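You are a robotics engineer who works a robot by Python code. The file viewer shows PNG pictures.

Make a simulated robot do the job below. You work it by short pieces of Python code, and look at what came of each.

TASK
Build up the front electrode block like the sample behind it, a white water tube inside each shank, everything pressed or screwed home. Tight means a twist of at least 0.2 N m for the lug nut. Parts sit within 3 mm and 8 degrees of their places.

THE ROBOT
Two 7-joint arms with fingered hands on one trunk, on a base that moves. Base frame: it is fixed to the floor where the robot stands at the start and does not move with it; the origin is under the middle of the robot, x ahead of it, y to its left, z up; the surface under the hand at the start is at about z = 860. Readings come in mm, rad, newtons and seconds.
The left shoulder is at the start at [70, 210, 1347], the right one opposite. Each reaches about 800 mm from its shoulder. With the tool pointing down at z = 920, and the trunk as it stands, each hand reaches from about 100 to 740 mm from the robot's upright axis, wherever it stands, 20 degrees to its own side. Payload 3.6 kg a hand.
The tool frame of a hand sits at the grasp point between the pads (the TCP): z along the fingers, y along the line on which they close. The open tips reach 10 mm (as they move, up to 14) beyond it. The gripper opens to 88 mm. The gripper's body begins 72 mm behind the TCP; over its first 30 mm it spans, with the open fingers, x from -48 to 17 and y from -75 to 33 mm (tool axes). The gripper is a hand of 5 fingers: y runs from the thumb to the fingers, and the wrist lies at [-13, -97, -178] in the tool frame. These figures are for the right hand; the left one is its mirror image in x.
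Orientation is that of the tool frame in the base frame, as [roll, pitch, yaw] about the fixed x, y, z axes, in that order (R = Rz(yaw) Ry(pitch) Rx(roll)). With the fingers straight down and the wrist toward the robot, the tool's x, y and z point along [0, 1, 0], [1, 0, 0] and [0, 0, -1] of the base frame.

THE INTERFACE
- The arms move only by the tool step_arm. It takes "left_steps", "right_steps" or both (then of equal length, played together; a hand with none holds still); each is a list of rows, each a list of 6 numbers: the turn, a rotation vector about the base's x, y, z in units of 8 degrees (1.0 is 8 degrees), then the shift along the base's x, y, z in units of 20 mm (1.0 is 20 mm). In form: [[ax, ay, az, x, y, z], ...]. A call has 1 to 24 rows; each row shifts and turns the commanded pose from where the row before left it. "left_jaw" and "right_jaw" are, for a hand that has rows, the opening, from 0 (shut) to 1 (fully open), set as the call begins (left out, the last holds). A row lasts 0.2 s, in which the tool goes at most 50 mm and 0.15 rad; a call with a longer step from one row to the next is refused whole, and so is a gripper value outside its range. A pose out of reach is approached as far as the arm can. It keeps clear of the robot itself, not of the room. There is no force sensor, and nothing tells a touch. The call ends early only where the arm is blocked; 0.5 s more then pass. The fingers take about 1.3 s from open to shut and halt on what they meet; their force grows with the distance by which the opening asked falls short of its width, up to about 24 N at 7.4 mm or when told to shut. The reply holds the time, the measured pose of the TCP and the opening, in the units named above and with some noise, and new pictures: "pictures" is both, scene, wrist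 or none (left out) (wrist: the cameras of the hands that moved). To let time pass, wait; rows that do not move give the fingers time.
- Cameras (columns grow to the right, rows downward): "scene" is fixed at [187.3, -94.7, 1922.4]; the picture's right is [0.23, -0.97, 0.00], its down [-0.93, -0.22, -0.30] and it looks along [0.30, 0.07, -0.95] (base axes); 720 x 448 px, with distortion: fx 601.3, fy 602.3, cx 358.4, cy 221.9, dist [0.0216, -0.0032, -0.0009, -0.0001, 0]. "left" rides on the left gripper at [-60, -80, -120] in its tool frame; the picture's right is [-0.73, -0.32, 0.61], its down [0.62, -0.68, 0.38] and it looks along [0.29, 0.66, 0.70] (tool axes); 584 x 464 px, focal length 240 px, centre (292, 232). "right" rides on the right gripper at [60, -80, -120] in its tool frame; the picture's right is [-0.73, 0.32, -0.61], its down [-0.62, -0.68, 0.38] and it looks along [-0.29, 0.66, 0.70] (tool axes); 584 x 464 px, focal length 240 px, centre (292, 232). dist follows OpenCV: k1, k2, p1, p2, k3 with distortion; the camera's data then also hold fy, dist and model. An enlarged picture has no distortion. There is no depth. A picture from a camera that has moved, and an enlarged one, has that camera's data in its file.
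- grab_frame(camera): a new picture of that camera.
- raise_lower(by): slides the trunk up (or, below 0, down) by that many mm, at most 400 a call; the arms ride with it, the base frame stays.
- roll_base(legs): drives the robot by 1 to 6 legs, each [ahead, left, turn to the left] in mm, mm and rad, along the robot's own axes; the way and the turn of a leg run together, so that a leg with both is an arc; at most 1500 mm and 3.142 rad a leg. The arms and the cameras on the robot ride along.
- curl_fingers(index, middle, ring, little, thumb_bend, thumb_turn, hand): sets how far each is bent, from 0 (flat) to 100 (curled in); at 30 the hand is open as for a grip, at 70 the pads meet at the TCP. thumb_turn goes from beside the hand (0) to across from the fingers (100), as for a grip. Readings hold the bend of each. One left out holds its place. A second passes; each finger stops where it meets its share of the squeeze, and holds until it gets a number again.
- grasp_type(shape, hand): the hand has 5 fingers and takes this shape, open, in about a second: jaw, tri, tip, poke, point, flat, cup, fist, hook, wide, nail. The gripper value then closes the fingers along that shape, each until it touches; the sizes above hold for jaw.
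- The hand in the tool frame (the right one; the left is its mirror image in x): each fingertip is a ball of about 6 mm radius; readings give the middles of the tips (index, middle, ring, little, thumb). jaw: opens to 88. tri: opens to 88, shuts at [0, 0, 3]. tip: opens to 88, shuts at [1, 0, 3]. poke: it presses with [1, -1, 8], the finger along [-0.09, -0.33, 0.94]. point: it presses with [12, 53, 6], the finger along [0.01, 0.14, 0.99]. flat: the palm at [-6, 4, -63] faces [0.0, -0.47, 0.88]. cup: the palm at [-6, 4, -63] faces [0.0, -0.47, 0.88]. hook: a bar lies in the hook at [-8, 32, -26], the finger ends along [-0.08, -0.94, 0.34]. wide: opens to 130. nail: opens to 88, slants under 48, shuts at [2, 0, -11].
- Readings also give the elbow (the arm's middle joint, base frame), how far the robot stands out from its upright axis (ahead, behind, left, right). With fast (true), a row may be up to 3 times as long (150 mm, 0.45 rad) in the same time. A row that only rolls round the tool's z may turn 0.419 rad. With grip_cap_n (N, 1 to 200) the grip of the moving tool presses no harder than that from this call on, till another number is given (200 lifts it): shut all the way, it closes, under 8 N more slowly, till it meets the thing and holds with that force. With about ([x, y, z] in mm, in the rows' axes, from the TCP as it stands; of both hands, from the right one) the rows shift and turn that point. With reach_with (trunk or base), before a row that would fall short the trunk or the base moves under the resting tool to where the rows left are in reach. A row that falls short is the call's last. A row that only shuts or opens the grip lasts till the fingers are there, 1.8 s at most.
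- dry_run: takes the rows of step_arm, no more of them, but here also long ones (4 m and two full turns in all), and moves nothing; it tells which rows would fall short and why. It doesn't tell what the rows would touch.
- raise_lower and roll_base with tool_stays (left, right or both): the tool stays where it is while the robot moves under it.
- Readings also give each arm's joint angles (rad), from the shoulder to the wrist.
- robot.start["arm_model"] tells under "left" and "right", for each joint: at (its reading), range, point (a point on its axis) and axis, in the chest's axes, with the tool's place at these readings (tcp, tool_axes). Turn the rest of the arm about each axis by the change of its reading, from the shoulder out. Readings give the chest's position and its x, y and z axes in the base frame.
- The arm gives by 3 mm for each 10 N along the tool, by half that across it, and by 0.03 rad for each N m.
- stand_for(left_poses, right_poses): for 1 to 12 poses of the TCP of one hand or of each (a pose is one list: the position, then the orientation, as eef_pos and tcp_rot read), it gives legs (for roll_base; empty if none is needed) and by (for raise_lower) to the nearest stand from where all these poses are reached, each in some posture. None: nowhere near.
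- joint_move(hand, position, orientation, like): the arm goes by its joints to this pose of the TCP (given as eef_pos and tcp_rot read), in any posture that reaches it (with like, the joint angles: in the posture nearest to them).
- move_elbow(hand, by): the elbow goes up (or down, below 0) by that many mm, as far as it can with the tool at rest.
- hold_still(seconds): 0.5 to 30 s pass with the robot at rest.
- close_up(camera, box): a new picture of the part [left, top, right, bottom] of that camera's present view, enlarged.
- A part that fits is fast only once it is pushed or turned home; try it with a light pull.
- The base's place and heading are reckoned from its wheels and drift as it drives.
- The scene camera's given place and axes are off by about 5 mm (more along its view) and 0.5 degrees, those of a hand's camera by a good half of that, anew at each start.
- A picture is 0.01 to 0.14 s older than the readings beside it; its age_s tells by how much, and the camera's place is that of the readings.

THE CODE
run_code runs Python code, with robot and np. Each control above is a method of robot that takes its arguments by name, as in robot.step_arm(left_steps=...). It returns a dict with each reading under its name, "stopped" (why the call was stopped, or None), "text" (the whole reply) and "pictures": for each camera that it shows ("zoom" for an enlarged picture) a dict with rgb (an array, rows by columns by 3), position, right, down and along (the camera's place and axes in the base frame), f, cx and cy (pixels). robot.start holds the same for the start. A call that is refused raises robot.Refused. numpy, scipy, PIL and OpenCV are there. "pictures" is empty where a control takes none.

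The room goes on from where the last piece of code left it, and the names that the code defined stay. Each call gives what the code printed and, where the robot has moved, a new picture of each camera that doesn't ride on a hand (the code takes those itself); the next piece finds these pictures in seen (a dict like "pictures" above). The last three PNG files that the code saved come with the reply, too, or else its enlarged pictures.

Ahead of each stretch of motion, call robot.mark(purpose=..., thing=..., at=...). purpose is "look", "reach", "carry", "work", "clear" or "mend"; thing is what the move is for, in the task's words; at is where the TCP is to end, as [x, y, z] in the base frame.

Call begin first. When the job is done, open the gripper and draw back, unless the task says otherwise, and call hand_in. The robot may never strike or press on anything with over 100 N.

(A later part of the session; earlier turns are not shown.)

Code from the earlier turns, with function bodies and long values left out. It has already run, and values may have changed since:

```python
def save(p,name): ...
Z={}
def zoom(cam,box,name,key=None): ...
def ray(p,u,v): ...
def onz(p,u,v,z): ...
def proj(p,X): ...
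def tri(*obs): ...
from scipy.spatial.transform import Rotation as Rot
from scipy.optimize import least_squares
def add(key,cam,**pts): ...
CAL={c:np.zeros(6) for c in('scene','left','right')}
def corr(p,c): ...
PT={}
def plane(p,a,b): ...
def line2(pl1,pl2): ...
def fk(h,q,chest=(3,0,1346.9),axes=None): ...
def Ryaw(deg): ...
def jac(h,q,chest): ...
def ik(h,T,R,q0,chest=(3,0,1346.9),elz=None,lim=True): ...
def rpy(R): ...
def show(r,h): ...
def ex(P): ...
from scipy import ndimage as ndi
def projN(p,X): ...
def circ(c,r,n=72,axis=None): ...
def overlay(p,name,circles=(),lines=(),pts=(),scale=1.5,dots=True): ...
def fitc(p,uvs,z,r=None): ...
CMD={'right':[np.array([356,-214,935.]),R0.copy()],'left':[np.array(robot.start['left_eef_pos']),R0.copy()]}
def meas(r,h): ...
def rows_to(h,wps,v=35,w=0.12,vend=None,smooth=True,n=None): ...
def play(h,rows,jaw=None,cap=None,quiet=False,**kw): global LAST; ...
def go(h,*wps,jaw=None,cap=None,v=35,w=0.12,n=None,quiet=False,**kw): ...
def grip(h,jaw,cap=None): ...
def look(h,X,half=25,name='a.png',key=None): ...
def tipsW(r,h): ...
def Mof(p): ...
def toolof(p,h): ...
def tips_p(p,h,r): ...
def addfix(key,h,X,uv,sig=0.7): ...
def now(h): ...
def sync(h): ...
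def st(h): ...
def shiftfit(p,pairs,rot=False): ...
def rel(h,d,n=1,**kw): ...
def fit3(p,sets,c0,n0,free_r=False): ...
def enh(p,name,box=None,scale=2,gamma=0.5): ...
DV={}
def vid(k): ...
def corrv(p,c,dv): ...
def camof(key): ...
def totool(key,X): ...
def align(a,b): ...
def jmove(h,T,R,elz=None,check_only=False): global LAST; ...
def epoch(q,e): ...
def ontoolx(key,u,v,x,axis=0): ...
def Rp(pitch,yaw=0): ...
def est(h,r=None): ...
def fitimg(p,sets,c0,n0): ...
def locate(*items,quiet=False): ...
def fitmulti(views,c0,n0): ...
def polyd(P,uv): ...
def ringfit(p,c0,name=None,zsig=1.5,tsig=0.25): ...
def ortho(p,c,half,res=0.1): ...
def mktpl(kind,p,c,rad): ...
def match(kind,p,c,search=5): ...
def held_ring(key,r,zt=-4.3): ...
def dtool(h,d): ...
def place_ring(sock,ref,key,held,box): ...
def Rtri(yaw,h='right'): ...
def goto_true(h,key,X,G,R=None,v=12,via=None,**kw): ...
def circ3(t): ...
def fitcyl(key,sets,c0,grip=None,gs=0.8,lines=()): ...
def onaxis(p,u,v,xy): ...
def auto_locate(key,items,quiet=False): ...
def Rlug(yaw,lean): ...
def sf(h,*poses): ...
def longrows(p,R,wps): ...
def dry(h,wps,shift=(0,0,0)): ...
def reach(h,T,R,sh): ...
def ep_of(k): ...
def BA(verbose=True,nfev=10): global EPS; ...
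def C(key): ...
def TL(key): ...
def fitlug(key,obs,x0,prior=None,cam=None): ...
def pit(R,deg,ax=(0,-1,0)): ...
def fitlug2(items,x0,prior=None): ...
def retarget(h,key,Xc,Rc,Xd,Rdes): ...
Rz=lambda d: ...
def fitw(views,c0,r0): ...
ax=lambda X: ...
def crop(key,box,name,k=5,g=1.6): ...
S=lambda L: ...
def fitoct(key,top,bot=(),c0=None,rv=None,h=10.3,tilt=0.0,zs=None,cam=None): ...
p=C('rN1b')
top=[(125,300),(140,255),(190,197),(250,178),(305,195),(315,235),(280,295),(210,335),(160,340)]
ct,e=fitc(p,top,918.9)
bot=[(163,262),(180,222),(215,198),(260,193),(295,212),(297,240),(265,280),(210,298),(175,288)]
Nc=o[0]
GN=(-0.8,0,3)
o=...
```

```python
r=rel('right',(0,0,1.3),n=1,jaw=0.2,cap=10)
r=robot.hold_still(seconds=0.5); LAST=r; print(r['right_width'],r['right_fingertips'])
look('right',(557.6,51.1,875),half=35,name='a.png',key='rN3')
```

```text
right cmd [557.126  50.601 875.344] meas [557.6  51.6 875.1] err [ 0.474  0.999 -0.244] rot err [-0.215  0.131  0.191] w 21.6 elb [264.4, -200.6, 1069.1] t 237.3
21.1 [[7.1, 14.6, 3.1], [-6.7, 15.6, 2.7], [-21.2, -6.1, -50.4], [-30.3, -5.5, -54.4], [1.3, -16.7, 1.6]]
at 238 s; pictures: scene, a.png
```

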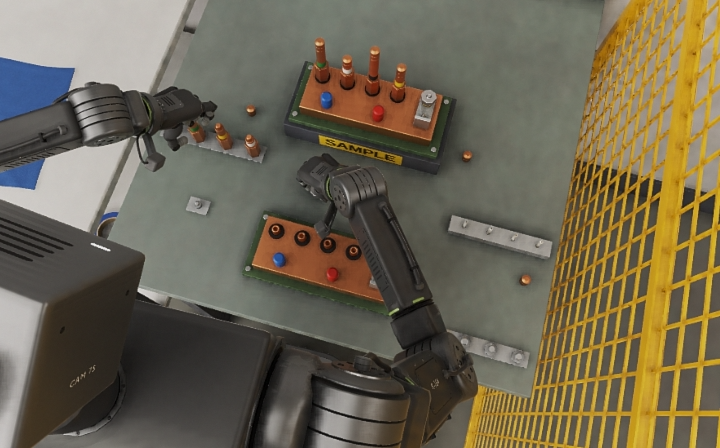

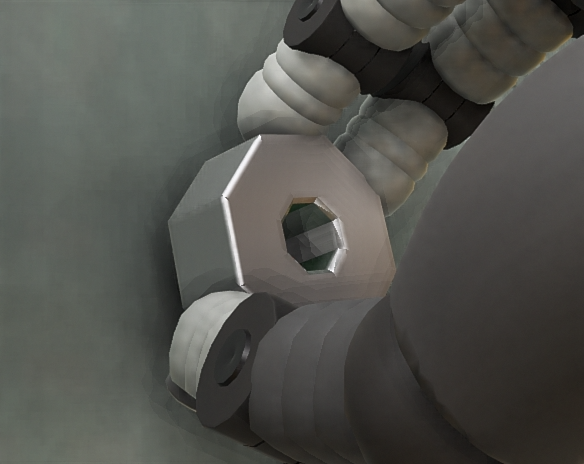

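```python
robot.mark(purpose='carry',thing='lug nut',at=[448.5,-98,945])
p0=CMD['right'][0].copy()
r=go('right',p0+[0,0,20],((540,25,945),Rtri(66)),((470,-70,966),Rtri(96)),((448.5,-98,955),Rtri(103)),v=30,w=0.11)
print(r['right_fingertips'],r['right_joint angles'],r['stands out'])
look('right',(448.5,-98,938),half=35,name='a.png',key='rN4')
Z['rN4f']=robot.grab_frame(camera='right')['pictures']['right']; overlay(C('rN4f'),'b.png',pts=[PT[k] for k in ['stud','pin','s4','s3','bBR','bFR','cBR','cFR']])
look('scene',(448.5,-98,930),half=36,name='c.png',key='sN4')
```

```text
right cmd [448.5 -98.  955. ] meas [446.2 -99.8 957.6] err [-2.3 -1.8  2.6] rot err [-0.047  0.104  0.016] w 19.5 elb [232.9, -353.1, 1179.7] t 240.4
[[7.1, 14.6, 3.1], [-7.8, 16.1, 3.8], [-21.5, -4.5, -54.7], [-30.7, -3.9, -59.3], [1.3, -16.7, 1.6]] [0.187, 1.026, -0.609, 1.972, 1.567, -1.194, -1.314] [503.0, 267.0, 511.0, 542.0]
at 240 s; pictures: scene, a.png, b.png, c.png
```

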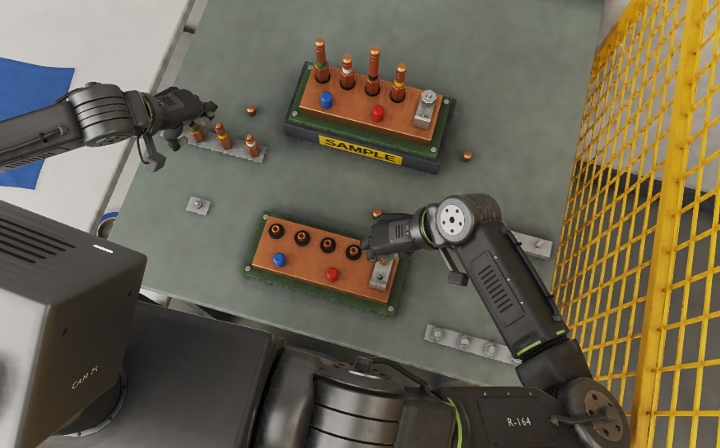

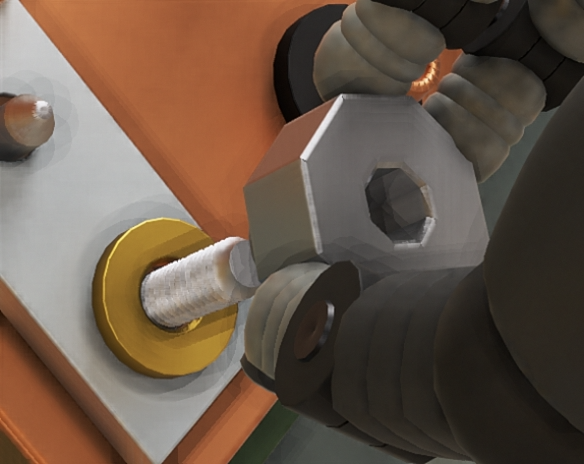

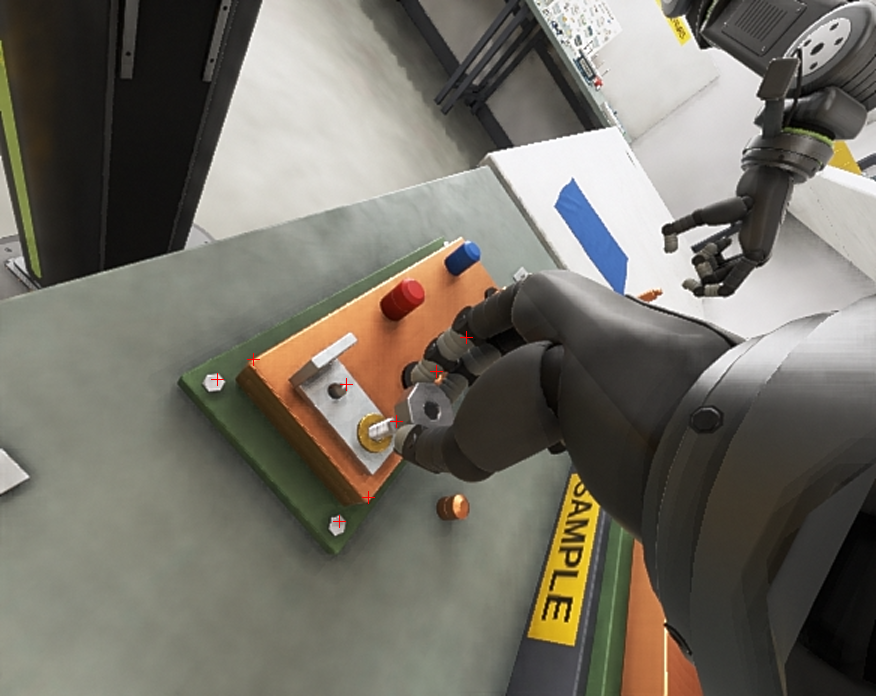

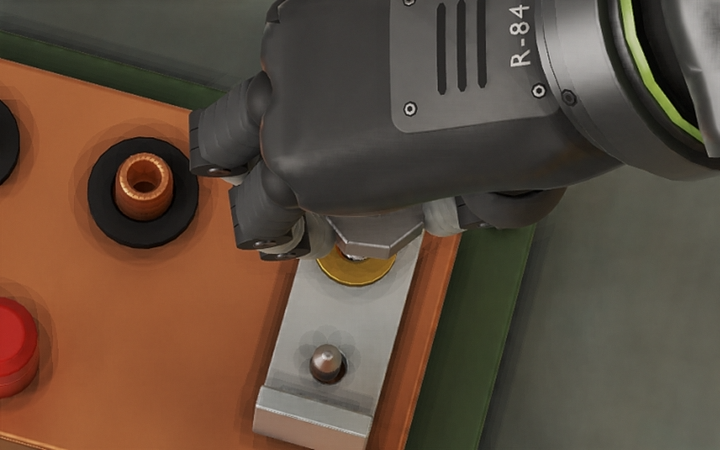

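```python
look('right',PT['bBR'],half=20,name='b.png',key='rN4b')
look('right',PT['bFR'],half=20,name='c.png',key='rN4c')
p=C('rN4b'); print(match('bolt',p,PT['bBR']),match('bolt',C('rN4c'),PT['bFR']))
crop('rN4',(200,60,520,330),'a.png',3,1.3)
```

```text
(array([ 475.181, -133.582,  876.12 ]), 0.9010950326919556) (array([ 375.104, -128.988,  876.099]), 0.881824254989624)
at 240 s; pictures: b.png, c.png, a.png
```

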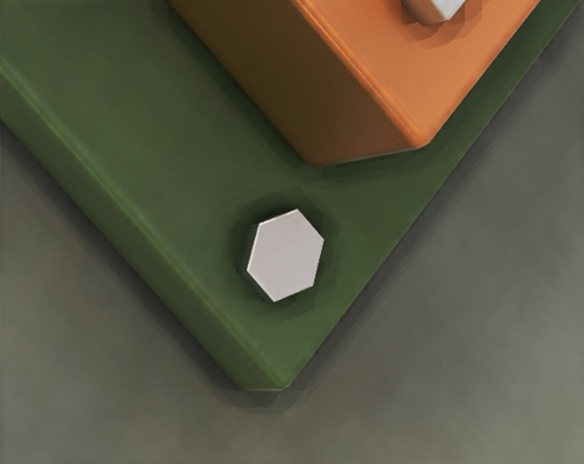

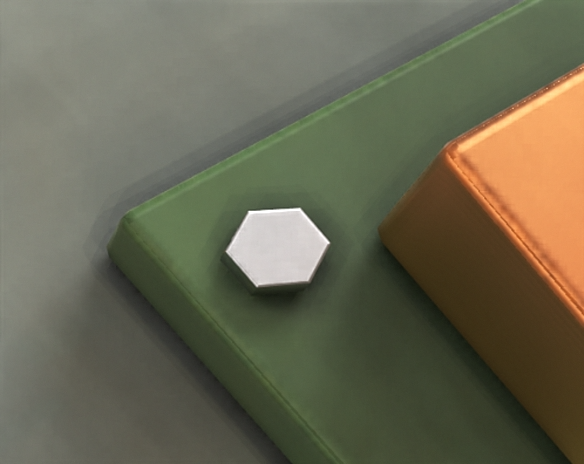

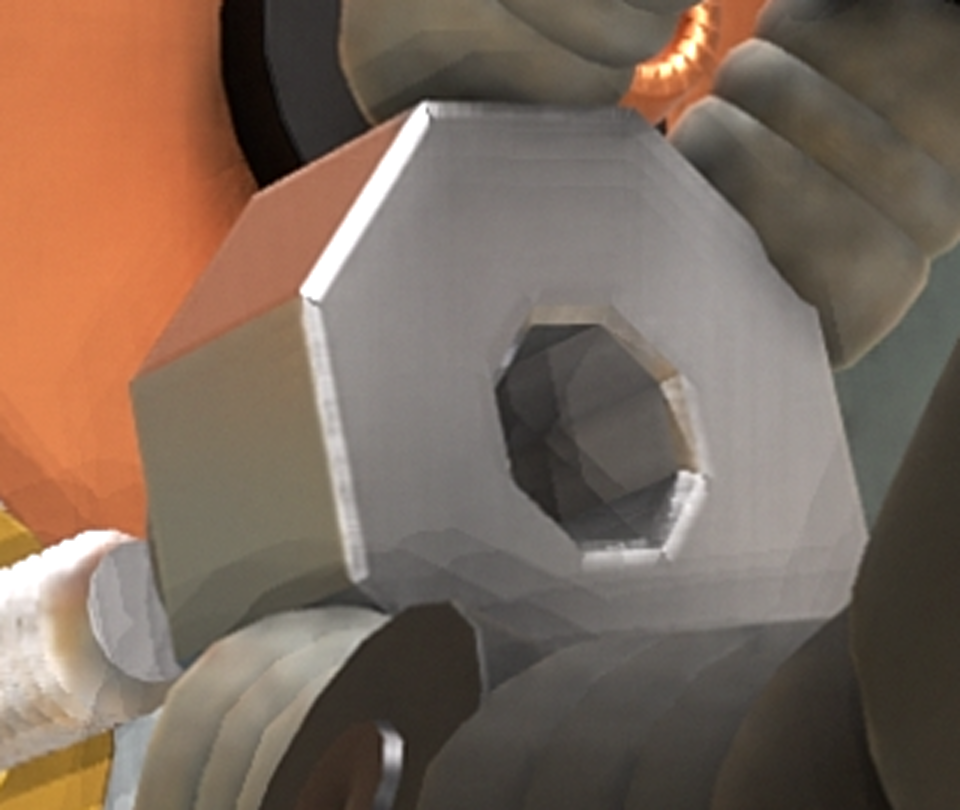

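```python
locate(('rN4b',{'bBR':(286,255.5)}),('rN4c',{'bFR':(277.5,248)}),('rN4',{'pin':(41.5,107),'stud':(247,264)}))
S=lambda L:[(200+u/3,60+v/3) for u,v in L]
T,R=TL('rN4')
o=fitoct('rN4',S([(422,100),(636,109),(817,306),(869,548),(352,582),(302,298)]),S([(254,195),(130,385)]),c0=T+R@np.array([0,0,-2.3]),rv=13.56,h=11.3,tilt=0.1,zs=1.0)
print(o,np.degrees(np.arccos(o[2][2])),totool('rN4',o[0]),R.T@o[2]); print('bottom',o[0]-18*o[2],PT['stud'])
overlay(C('rN4'),'a.png',circles=[(o[0],13.56,o[2]),(o[0],4.9,o[2]),(o[0]-18*o[2],8,o[2]),(PT['stud'],3),(PT['stud']-[0,0,20.3],10.5)])
overlay(C('sN4'),'b.png',circles=[(o[0],13.56,o[2]),(o[0]-11.3*o[2],13.56,o[2]),(PT['stud']-[0,0,20.3],10.5)])
```

```text
view shift [-0.125  2.316 -0.24 ] max res 1.9 TCP [447.79  -98.133 956.64 ]
(array([448.861, -97.721, 959.042]), np.float64(27.842496011323703), array([-0.017,  0.006,  1.   ]), array([13.56, 11.3 ]), np.float64(2.6221264407996614)) 1.010917666026725 [-1.226  0.232 -2.352] [-0.023  0.039 -0.999]
bottom [449.162 -97.821 941.045] [448.596 -97.451 928.962]
at 240 s; pictures: a.png, b.png
```

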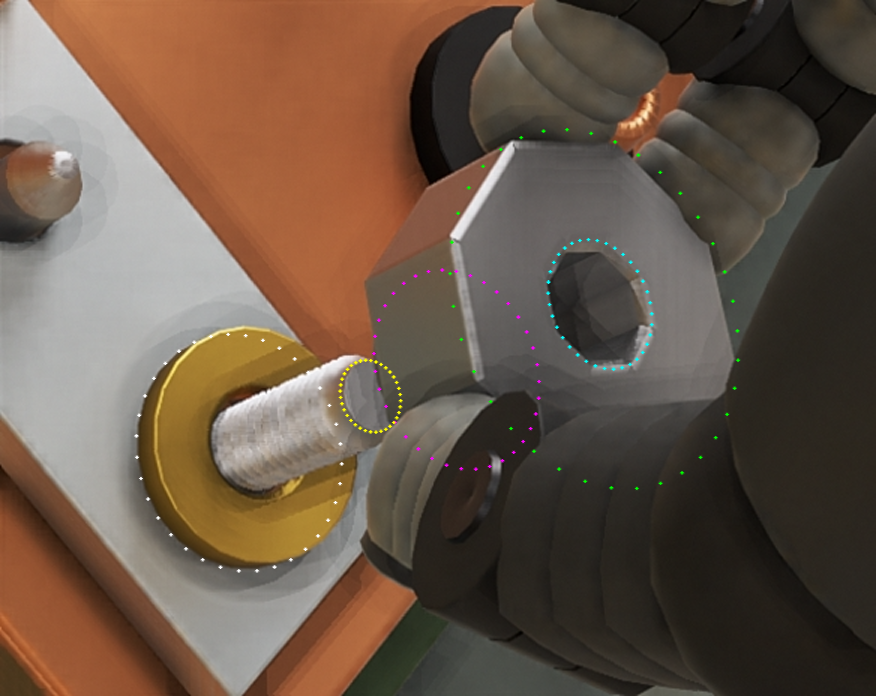

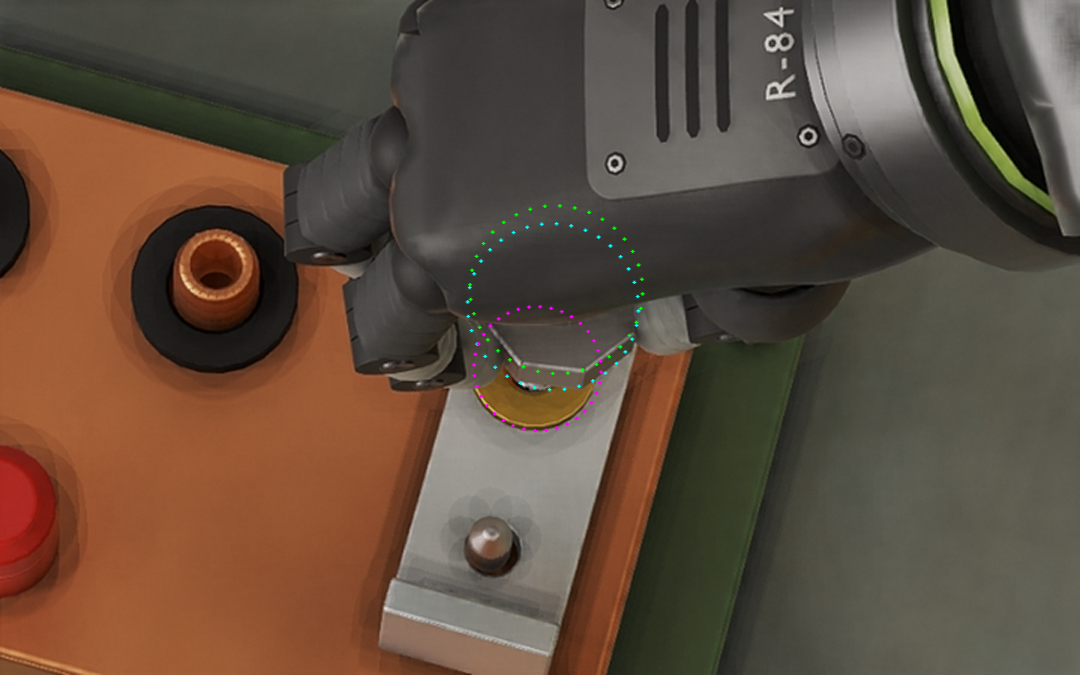

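```python
Nb=o[0]-18*o[2]
t1=retarget('right','rN4',Nb,np.eye(3),[PT['stud'][0],PT['stud'][1],931.5],Rz(-6))
t2=(t1[0]-[0,0,8],t1[1])
r=play('right',rows_to('right',[t1],n=2,smooth=False)+rows_to('right',[t2],n=3,smooth=False))
print(r['right_fingertips'],r['stands out'])
look('right',(448.5,-98,930),half=35,name='a.png',key='rN5')
look('right',PT['bBR'],half=20,name='b.png',key='rN5b')
look('right',PT['bFR'],half=20,name='c.png',key='rN5c')
def loc_bolts(keys_names):
    for k,n in keys_names: DV.pop(vid(k),None)
    items=[]
    for k,n in keys_names:
        p=C(k); X,s=match('bolt',p,PT[n])
        if s>0.55: items.append((k,{n:proj(p,X)}))
    locate(*items)
loc_bolts([('rN5b','bBR'),('rN5c','bFR')])
save(Z['rN5'],'a.png')
```

```text
right cmd [447.909 -97.485 937.455] meas [446.7 -97.8 938.7] err [-1.209 -0.315  1.245] rot err [ 0.333 -0.077  0.072] w 19.6 elb [221.3, -354.7, 1178.1] t 241.8
[[7.1, 14.6, 3.1], [-7.8, 16.1, 3.8], [-21.5, -4.5, -54.7], [-30.7, -3.9, -59.3], [-0.6, -17.4, 1.9]] [503.0, 267.0, 511.0, 541.0]
view shift [ 0.958  1.022 -0.084] max res 0.2 TCP [447.734 -96.987 938.046]
at 242 s; pictures: scene, b.png, c.png, a.png
```

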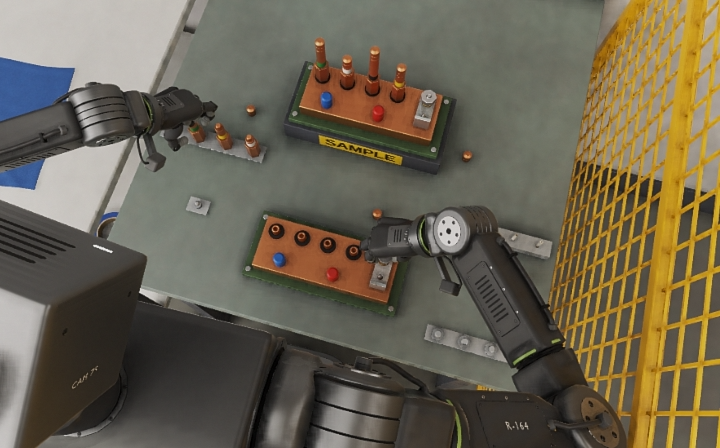

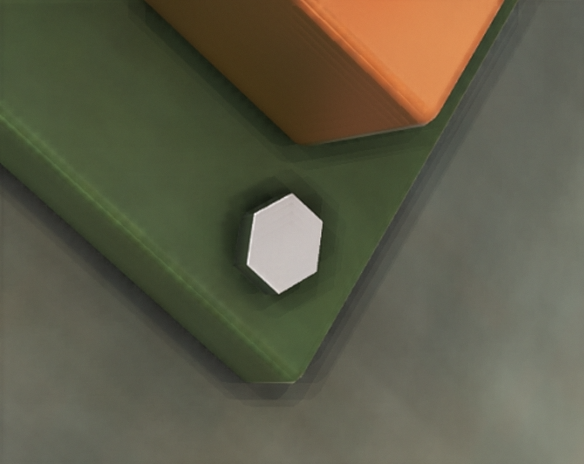

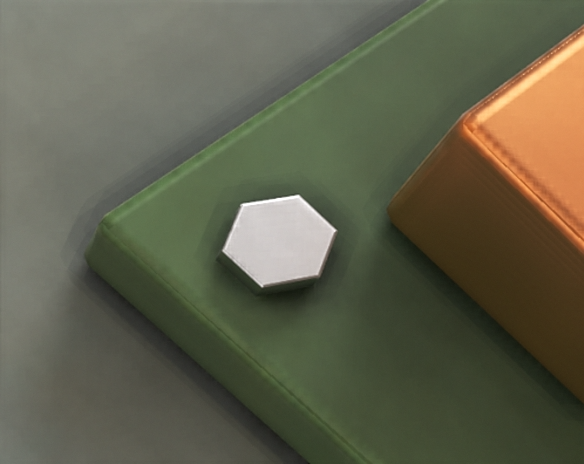

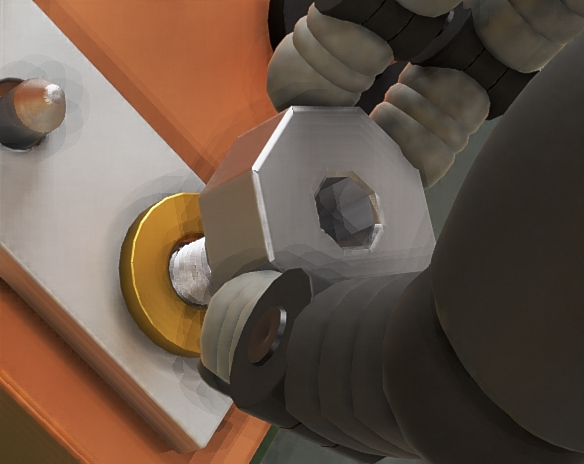

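```python
def nutview(tag):
    look('right',(448.5,-98,925),half=35,name='a.png',key='rN'+tag)
    look('right',PT['bBR'],half=20,name='x.png',key='rN'+tag+'b')
    look('right',PT['bFR'],half=20,name='x.png',key='rN'+tag+'c')
    loc_bolts([('rN'+tag+'b','bBR'),('rN'+tag+'c','bFR')])
    import os; os.remove('x.png'); save(Z['rN'+tag],'a.png')
T,R=TL('rN5')
o=fitoct('rN5',[(291,106),(358,106),(420,171),(436,249),(273,262),(253,171)],[(238,137),(198,197)],c0=T+R@np.array([0,0,-2.3]),rv=13.56,h=11.3,tilt=0.1,zs=1.0); print(o,totool('rN5',o[0]))
r=rel('right',(0,-0.2,-6),n=3)
print(r['right_fingertips'],r['stands out'])
nutview('6')
```

```text
(array([449.045, -97.29 , 940.791]), np.float64(22.545049623024628), array([-0.015,  0.011,  1.   ]), array([13.562, 11.294]), np.float64(3.0352410978332878)) [-1.369 -0.371 -2.708]
right cmd [447.909 -97.685 931.455] meas [446.3 -97.4 932. ] err [-1.609  0.285  0.545] rot err [ 0.219 -0.091  0.067] w 18.9 elb [221.6, -351.5, 1173.3] t 243.0
[[6.3, 15.9, 3.3], [-7.9, 15.6, 3.8], [-21.7, -4.5, -51.9], [-31.2, -4.3, -57.3], [0.0, -17.2, 2.8]] [503.0, 267.0, 511.0, 540.0]
view shift [ 1.463  0.664 -0.83 ] max res 0.6 TCP [447.581 -97.163 932.465]
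at 243 s; pictures: scene, a.png
```

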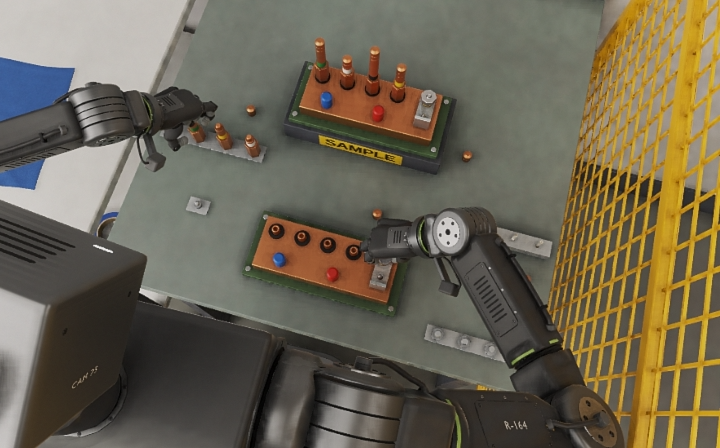

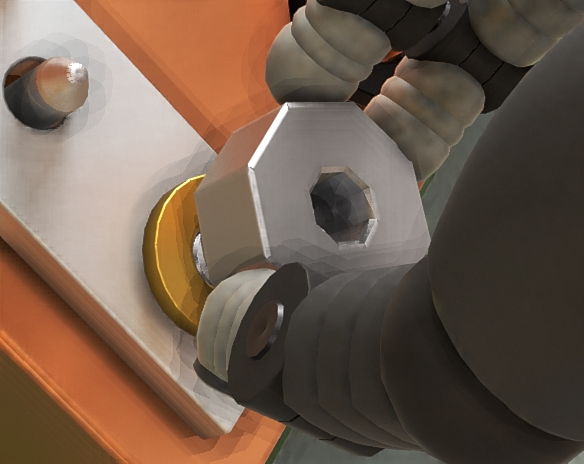

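```python
T,R=TL('rN6')
o=fitoct('rN6',[(286,102),(354,102),(415,166),(431,245),(270,258),(248,167)],[(233,133),(194,193)],c0=T+R@np.array([0,0,-2.6]),rv=13.56,h=11.3,tilt=0.1,zs=1.0); print(o,totool('rN6',o[0]))
r=rel('right',(0,0,-5),n=3)
print(r['right_fingertips'],r['stands out'])
nutview('7')
```

```text
(array([448.67 , -98.073, 935.621]), np.float64(22.82446110085555), array([-0.015,  0.015,  1.   ]), array([13.563, 11.293]), np.float64(2.6561304103548764)) [-1.095 -0.933 -3.147]
right cmd [447.909 -97.685 926.455] meas [448.  -98.5 929.2] err [ 0.091 -0.815  2.745] rot err [ 0.219 -0.091  0.067] w 20.7 elb [222.8, -348.9, 1170.6] t 244.2
[[7.2, 13.4, 3.0], [-7.7, 16.4, 3.8], [-20.8, -2.8, -53.9], [-30.6, -4.0, -59.5], [0.7, -16.4, 2.2]] [503.0, 267.0, 511.0, 538.0]
view shift [ 0.434 -0.016  0.304] max res 0.1 TCP [448.031 -97.202 928.368]
at 244 s; pictures: scene, a.png
```

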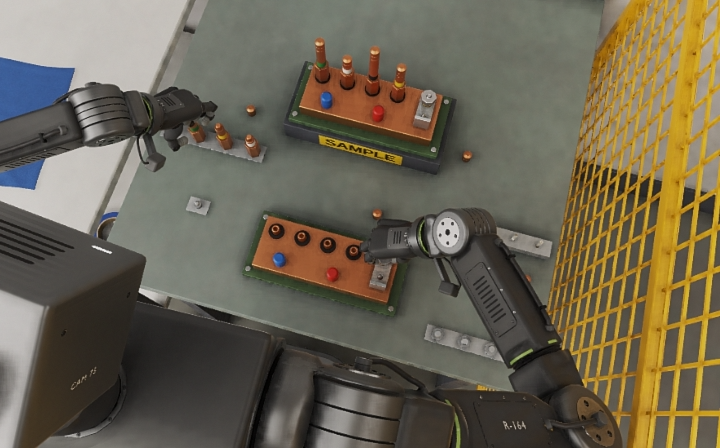

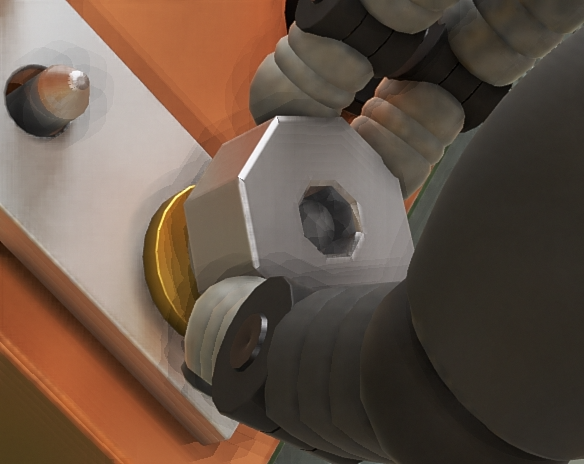

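```python
SX=np.array([448.6,-97.55])
def fitnut(key,top,bot=(),z0=932):
    p=C(key); best=None
    def f(x):
        a=x[3]+np.arange(8)*np.pi/4; L=np.stack([13.56*np.cos(a),13.56*np.sin(a),0*a],1); e=[]
        for P,Ls in ((projN(p,x[:3]+L-[0,0,.3]),top),(projN(p,x[:3]+L-[0,0,11.3]),bot)):
            for uv in Ls:
                d=P-np.array(uv,float); e+=list(d[np.argmin((d**2).sum(1))]/1.5)
        return np.array(e+list((x[:2]-SX)/0.05))
    for a in np.radians([0,15,30]):
        s=least_squares(f,[*SX,z0,a],x_scale=[1,1,1,.05],max_nfev=25)
        if best is None or s.cost<best.cost: best=s
    return best.x[:3],np.degrees(best.x[3])%45,np.abs(best.fun).max()
o7=fitnut('rN7',[(276,116),(342,117),(401,181),(415,256),(256,269),(238,179)],[(222,145),(185,203)]); print(o7,totool('rN7',o7[0]))
print(fitnut('rN6',[(286,102),(354,102),(415,166),(431,245),(270,258),(248,167)],[(233,133),(194,193)]))
print(PT['Snut'],PT['ScFR'],PT['cFR'])
print(np.degrees(np.arctan2(CMD['right'][1][1,1],CMD['right'][1][0,1])))
```

```text
(array([448.747, -97.622, 932.336]), np.float64(22.478003438418316), np.float64(4.631199656515245)) [-0.817 -0.369 -3.953]
(array([448.725, -97.617, 935.072]), np.float64(23.277802965232322), np.float64(4.043654315110511))
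[ 738.363 -110.255  977.659] [ 669.485 -130.529  949.983] [ 379.626 -117.347  900.453]
97.03432855879088
at 244 s; pictures: none, as the robot has not moved
```

```python
def arc(h,deg,dz=0,axis_tool=(-0.8,-0.3,0),step=7.8,dxy=(0,0)):
    p0,R0_=CMD[h][0].copy(),CMD[h][1].copy(); a=p0+R0_@np.array(axis_tool,float); wps=[]
    for s in np.linspace(0,1,7)[1:]:
        Rr=Rz(deg*s); wps.append((a+Rr@(p0-a)+np.array([dxy[0],dxy[1],dz])*s,Rr@R0_))
    return rows_to(h,wps,w=np.radians(step))
print(dry('right',[(CMD['right'][0],Rtri(30)),(CMD['right'][0],Rtri(-38))]))
robot.mark(purpose='work',thing='lug nut',at=[448.5,-97.6,925])
r=play('right',arc('right',-130,dz=-0.5),jaw=0.14,cap=16)
print(r['right_fingertips'],r['stands out'],r['right_joint angles'])
look('right',(448.5,-98,925),half=35,name='a.png',key='rN8')
Z['rN8f']=robot.grab_frame(camera='right')['pictures']['right']; overlay(C('rN8f'),'b.png',pts=[PT[k] for k in ['stud','pin','s4','s3','bBR','bFR','cBR','cFR']])
look('scene',(448.5,-98,930),half=36,name='c.png',key='sN8')
```

```text
['every row is in reach']
right cmd [449.426 -97.379 925.955] meas [450.1 -96.  928.6] err [0.674 1.379 2.645] rot err [-0.117  0.035 -0.012] w 19.2 elb [76.3, -101.4, 1055.1] t 248.4
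[[7.2, 13.4, 3.0], [-7.3, 16.6, 3.4], [-20.6, -2.7, -54.8], [-30.6, -4.0, -59.5], [0.7, -16.4, 2.2]] [503.0, 267.0, 512.0, 270.0] [-0.422, 0.035, -0.223, 2.26, -0.553, -1.367, 0.747]
at 248 s; pictures: scene, a.png, b.png, c.png
```

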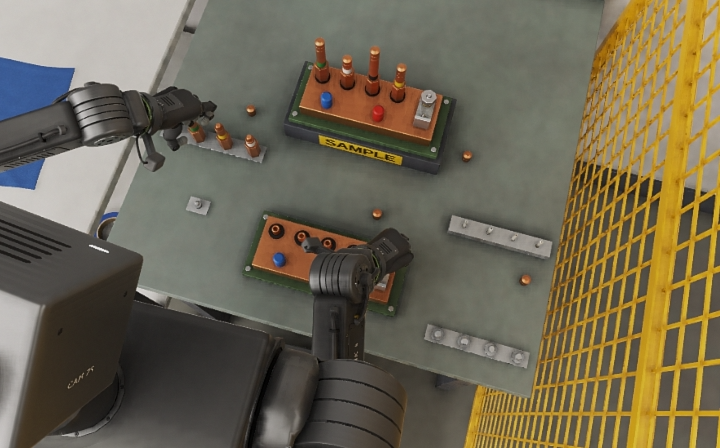

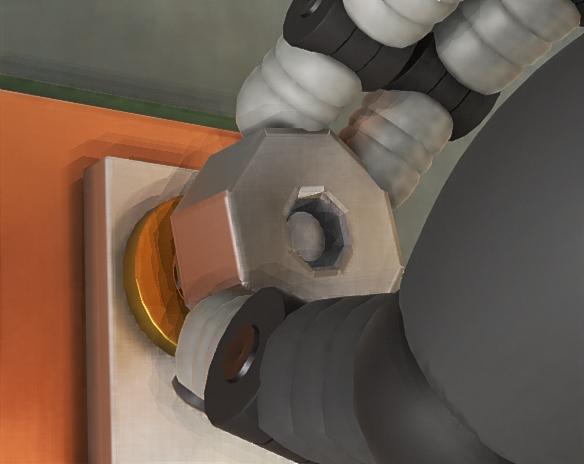

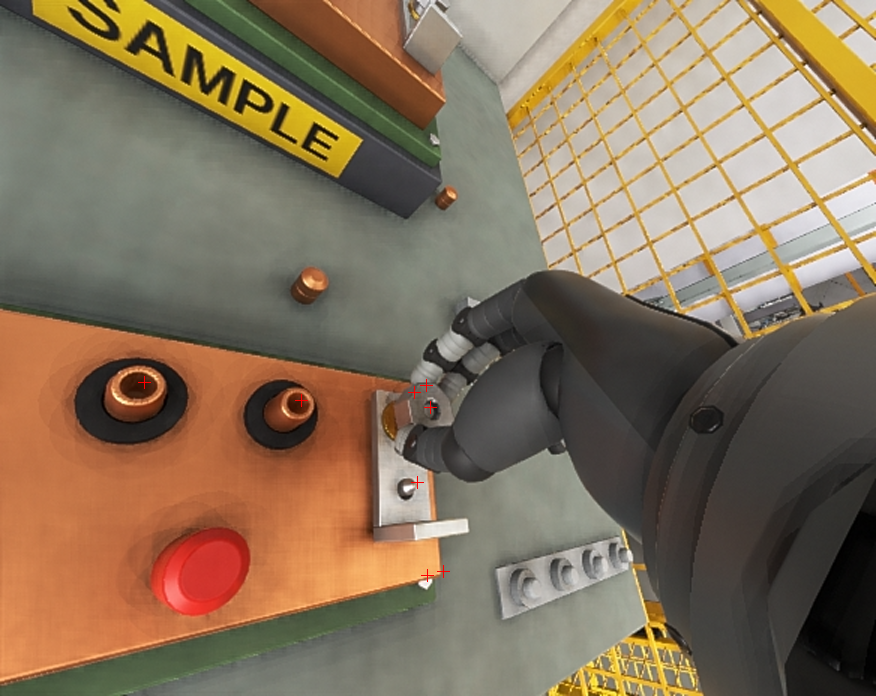

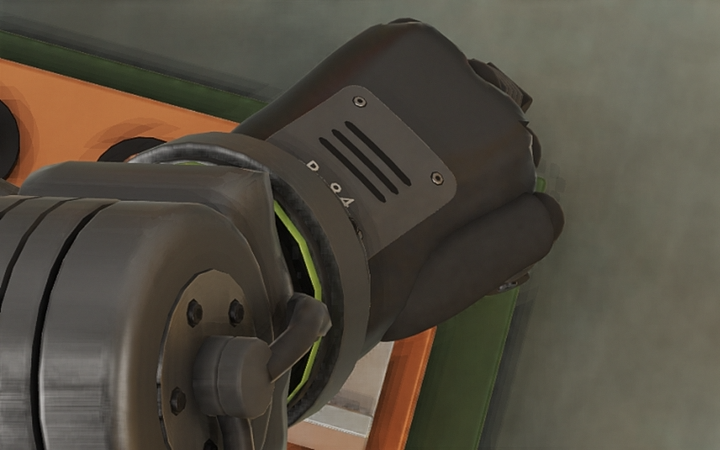

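```python
look('right',PT['s4'],half=18,name='b.png',key='rN8b')
look('right',PT['pin'],half=25,name='c.png',key='rN8c')
print(auto_locate('rN8b',[('boss','s4')]))
print(proj(C('rN8c'),PT['pin']),proj(C('rN8'),PT['stud']))
o8=fitnut('rN8',[(264,128),(329,130),(389,193),(403,269),(246,284),(228,190)],[(211,156),(171,213),(188,308)]); print(o8,totool('rN8',o8[0]))
```

```text
view shift [ 1.133 -1.177  0.799] max res 0.2 TCP [449.105 -97.572 928.322]
['s4']
[282.928 249.86 ] [302.538 236.555]
(array([448.482, -97.609, 932.205]), np.float64(27.88613873905154), np.float64(4.694451902709545)) [-0.535 -0.389 -3.876]
at 248 s; pictures: b.png, c.png
```

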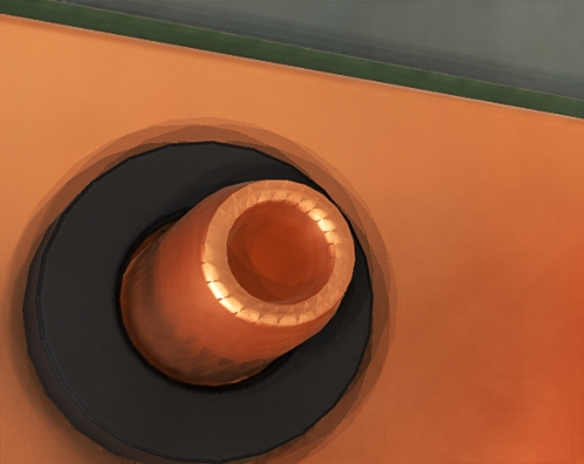

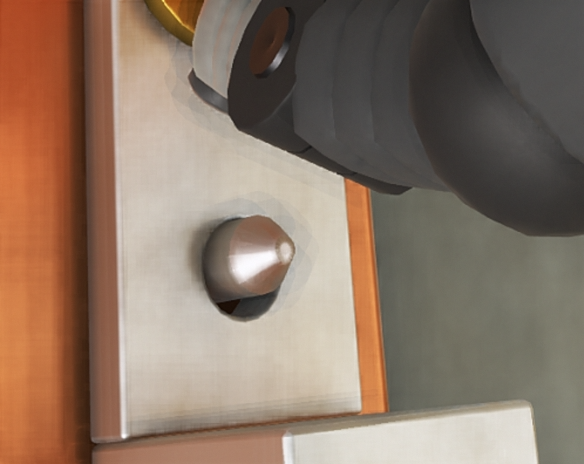

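```python
yawc=lambda h: np.degrees(np.arctan2(CMD[h][1][1,1],CMD[h][1][0,1]))
def stroke(y_start,zgrip,y_end=-33,push=1.5,jaw=0.12,cap=16,look_at=None):
    rows=rows_to('right',[CMD['right'][0]+[0,0,(zgrip-CMD['right'][0][2])*0.5]],n=1)
    rows+=arc('right',y_start-yawc('right'),dz=zgrip-CMD['right'][0][2],step=8.2)
    r=play('right',rows,jaw=0.40,cap=cap); print('   out',r['stands out'])
    if look_at: nutview(look_at)
    r=grip('right',jaw,cap)
    r=play('right',arc('right',y_end-yawc('right'),dz=-push,step=8.2)); print(r['right_fingertips'])
    return r
crop('rN8',(250,160,390,300),'b.png',5,1.5)
r=stroke(92,928.5,look_at='9')
look('right',(448.5,-98,925),half=35,name='c.png',key='rN10')
```

```text
right cmd [447.929 -97.613 928.5  ] meas [447.2 -98.1 929.1] err [-0.729 -0.487  0.6  ] rot err [ 0.325 -0.105  0.178] w 35.2 elb [220.0, -359.3, 1184.0] t 252.5
   out [503.0, 267.0, 511.0, 545.0]
view shift [ 1.451  1.32  -0.33 ] max res 0.7 TCP [448.522 -97.145 930.339]
right cmd [447.929 -97.613 928.5  ] meas [446.9 -98.2 928.7] err [-1.029 -0.587  0.2  ] rot err [ 0.437 -0.044  0.126] w 20.9 elb [220.9, -354.9, 1181.4] t 254.4
  tips [[7.2, 15.0, 2.7], [-7.5, 15.6, 2.5], [-21.0, -4.9, -53.6], [-30.9, -5.0, -58.8], [-0.1, -15.7, 2.1]]
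right cmd [449.426 -97.379 927.   ] meas [448.6 -95.1 929.8] err [-0.826  2.279  2.8  ] rot err [-0.002 -0.313  0.031] w 21.2 elb [76.6, -117.8, 1055.1] t 258.4
[[8.6, 15.3, 2.5], [-7.4, 16.4, 2.6], [-21.5, -2.8, -55.0], [-31.2, -4.0, -59.5], [-1.0, -15.1, 2.3]]
at 258 s; pictures: scene, b.png, a.png, c.png
```

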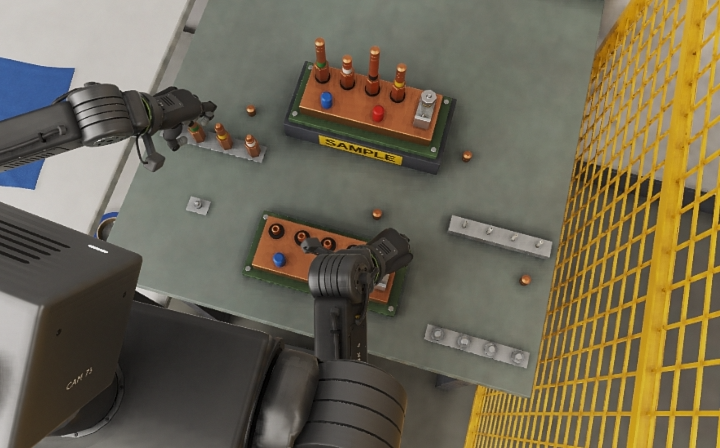

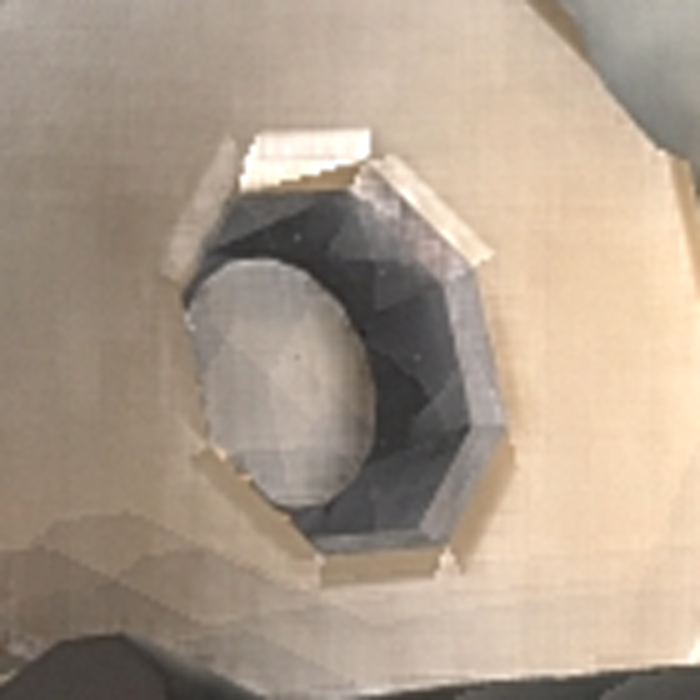

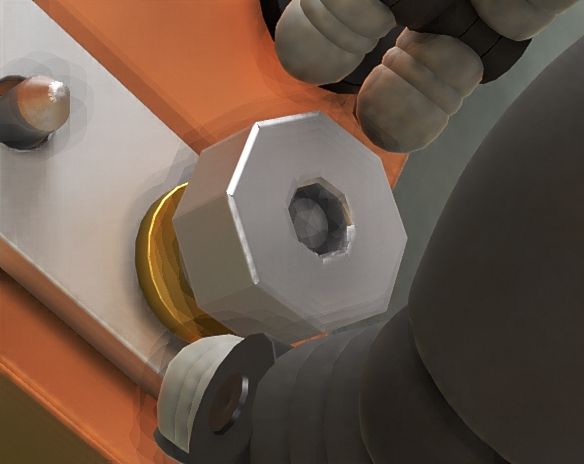

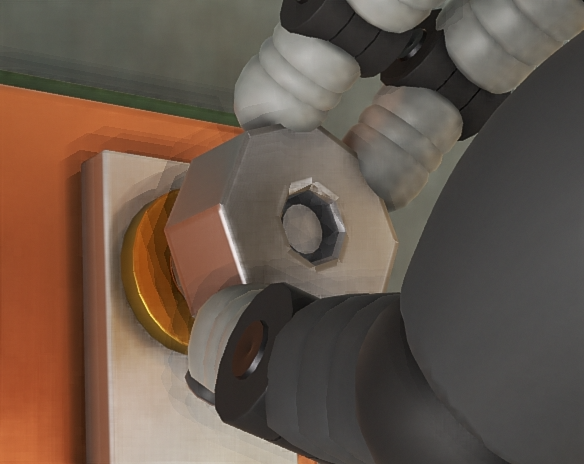

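```python
crop('rN10',(245,152,385,292),'b.png',5,1.5)
ps=corr(robot.grab_frame(camera='scene')['pictures']['scene'],CAL['scene']); pr=C('rN8f'); pl=C('lL4')
def ymask(p):
    a=np.asarray(p['rgb']).astype(float); return ndi.gaussian_filter(((a[...,0]-a[...,2]>70)&(a[...,1]>0.6*a[...,0])).astype(np.float32),0.7)
ms=[ymask(p) for p in (ps,pr,pl)]
xs,zs=np.meshgrid(np.arange(450,900,3.),np.arange(900,1200,3.))
out=[]
for y0 in np.arange(-400,-520,-3):
  for sl in (-0.06,-0.04,-0.02,0,0.02,0.04):
    P=np.stack([xs,y0+sl*(xs-600),zs],-1).reshape(-1,3); v=[]
    for p,m in zip((ps,pr,pl),ms):
        u=projN(p,P); v.append(ndi.map_coordinates(m,[u[:,1]-.5,u[:,0]-.5],order=1,cval=np.nan))
    s=0
    for i,j in ((0,1),(0,2),(1,2)):
        k=np.isfinite(v[i])&np.isfinite(v[j]); s+=np.corrcoef(v[i][k],v[j][k])[0,1] if k.sum()>500 else 0
    out.append((s,y0,sl))
print(sorted(out)[::-1][:8])
```

```text
[(np.float64(1.7876008185468977), np.int64(-451), -0.04), (np.float64(1.6403653695957559), np.int64(-451), -0.06), (np.float64(1.624632040168003), np.int64(-448), -0.06), (np.float64(1.439366624112123), np.int64(-454), -0.04), (np.float64(1.418721398949069), np.int64(-454), -0.02), (np.float64(1.3930892773246606), np.int64(-451), -0.02), (np.float64(1.363670533271169), np.int64(-448), -0.04), (np.float64(1.1436293514601652), np.int64(-457), -0.02)]
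at 258 s; pictures: b.png
```

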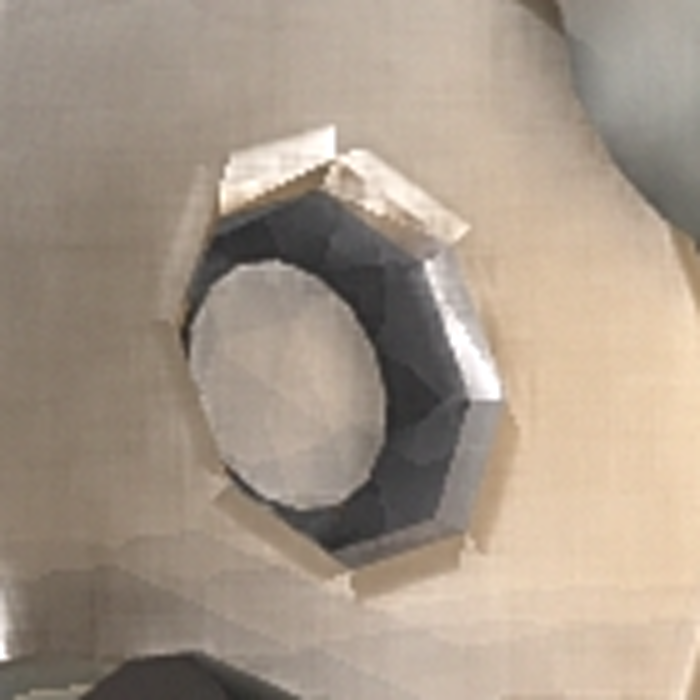

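```python
look('scene',PT['Snut'],half=30,name='a.png',key='sSn'); crop('sSn',(290,160,430,330),'a.png',5,1.0)
look('right',PT['Snut']-[0,0,12],half=40,name='b.png',key='rSn')
look('left',PT['Snut']-[0,0,12],half=40,name='c.png',key='lSn')
```

```text
at 258 s; pictures: a.png, b.png, c.png
```

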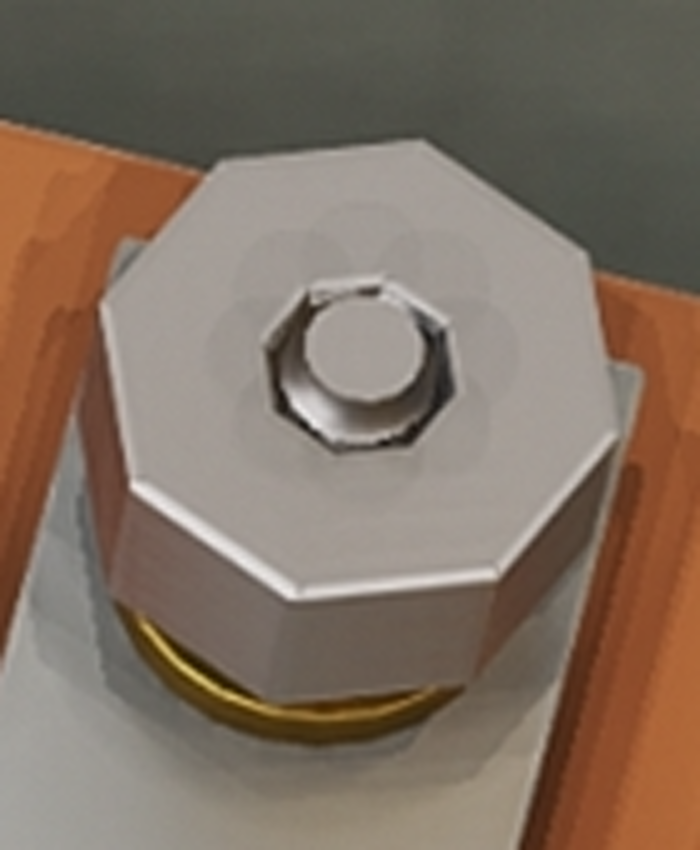

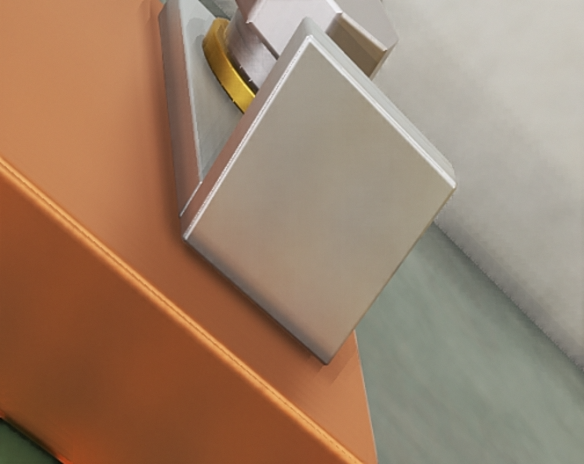

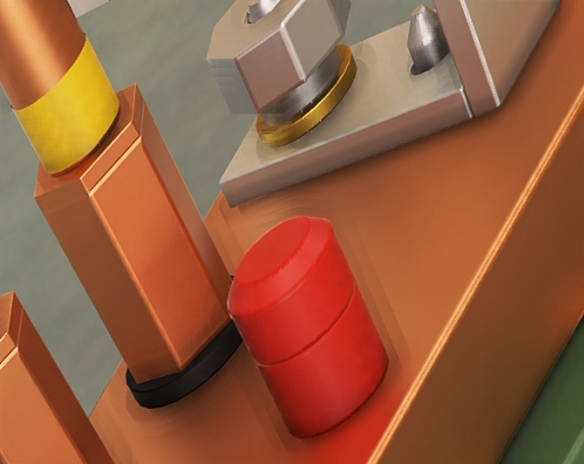

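```python
Rk=CMD['right'][1].copy(); th=np.array([-0.5,-23.5,3.0]); r0=17.0
offk=np.array([-0.3,0.0,0.0])     # true minus commanded, as seen in this posture
def tcp_for(ang,z,r=r0):
    X=np.array([SX[0]+r*np.cos(ang),SX[1]+r*np.sin(ang),0])-Rk@th-offk; X[2]=z; return X
a0=np.arctan2(*(-Rk[:2,1])[::-1]); print(np.degrees(a0))
def laps(a_from,n,z0,z1,per=16,r=r0):
    N=int(round(n*per)); rows=[]
    for i in range(1,N+1): rows+=rows_to('right',[tcp_for(a_from-2*np.pi*i/per,z0+(z1-z0)*i/N,r)],n=1)
    return rows
print(dry('right',[(tcp_for(a0-k*np.pi/4,926),Rk) for k in range(9)]))
rows=rows_to('right',[CMD['right'][0]*0.6+0.4*tcp_for(a0,926.5)],n=1)+rows_to('right',[tcp_for(a0,926.5)],n=1)+laps(a0,1,926.5,926.0)
r=play('right',rows,jaw=0.40,cap=16); print(r['right_fingertips'],r['stands out'])
look('right',(448.5,-98,925),half=35,name='a.png',key='rN11')
crop('rN11',(240,150,380,290),'b.png',5,1.5)
```

```text
147.00000000000003
['every row is in reach']
right cmd [ 454.605 -100.516  926.   ] meas [ 453.6 -100.9  928.2] err [-1.005 -0.384  2.2  ] rot err [-0.145 -0.22   0.146] w 34.3 elb [80.4, -114.1, 1056.8] t 263.2
[[7.8, 23.2, 2.6], [-8.4, 23.0, 2.5], [-21.1, -6.0, -46.4], [-31.9, -6.9, -51.9], [-0.1, -25.4, 3.2]] [503.0, 267.0, 511.0, 280.0]
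at 263 s; pictures: scene, a.png, b.png
```

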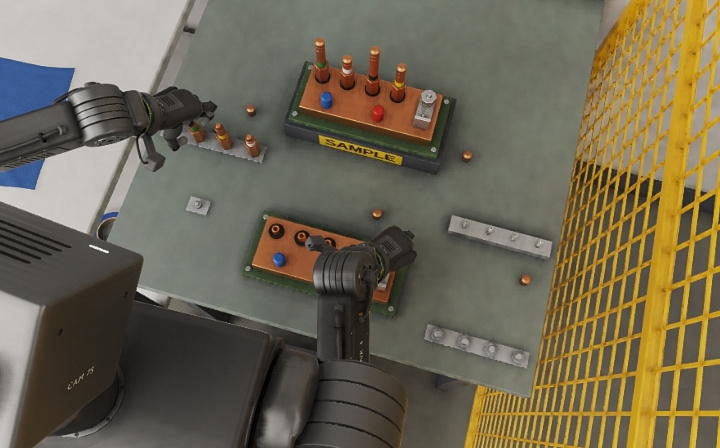

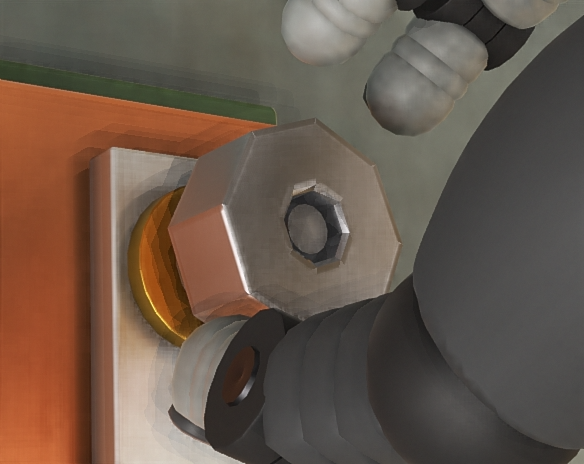

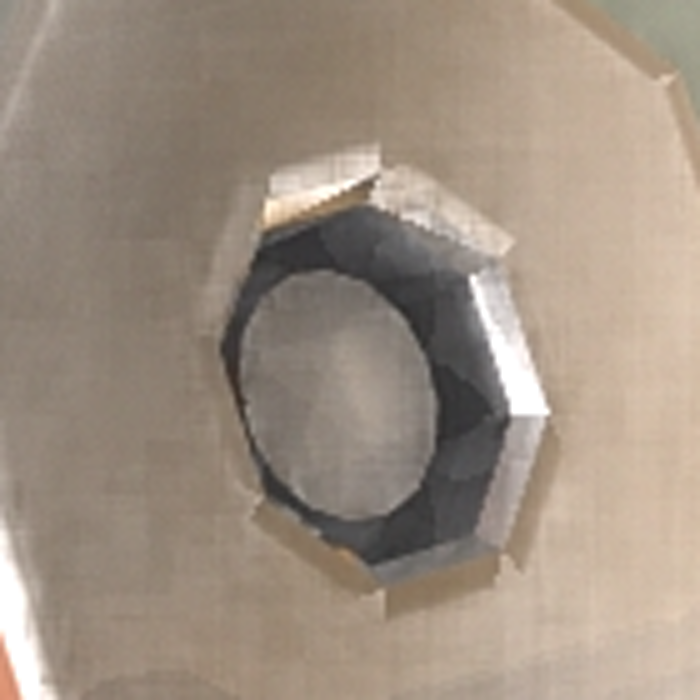

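```python
th=np.array([-0.3,-25.0,3.0]); offk=np.array([-0.7,0.0,0.0])
rows=laps(a0,1,926.0,925.3,r=15.6)
r=play('right',rows); print(r['right_fingertips'],r['stands out'])
look('right',(448.5,-98,925),half=35,name='a.png',key='rN12')
crop('rN12',(240,150,380,290),'b.png',5,1.5)
```

```text
right cmd [ 457.328 -102.263  925.3  ] meas [ 456.5 -102.3  928.4] err [-0.828 -0.037  3.1  ] rot err [-0.196  0.018  0.082] w 36.0 elb [84.8, -115.5, 1051.3] t 266.9
[[7.8, 23.2, 2.6], [-8.4, 23.0, 2.5], [-21.1, -6.0, -46.4], [-31.9, -6.9, -51.9], [1.8, -27.5, 3.7]] [503.0, 267.0, 512.0, 280.0]
at 267 s; pictures: scene, a.png, b.png
```

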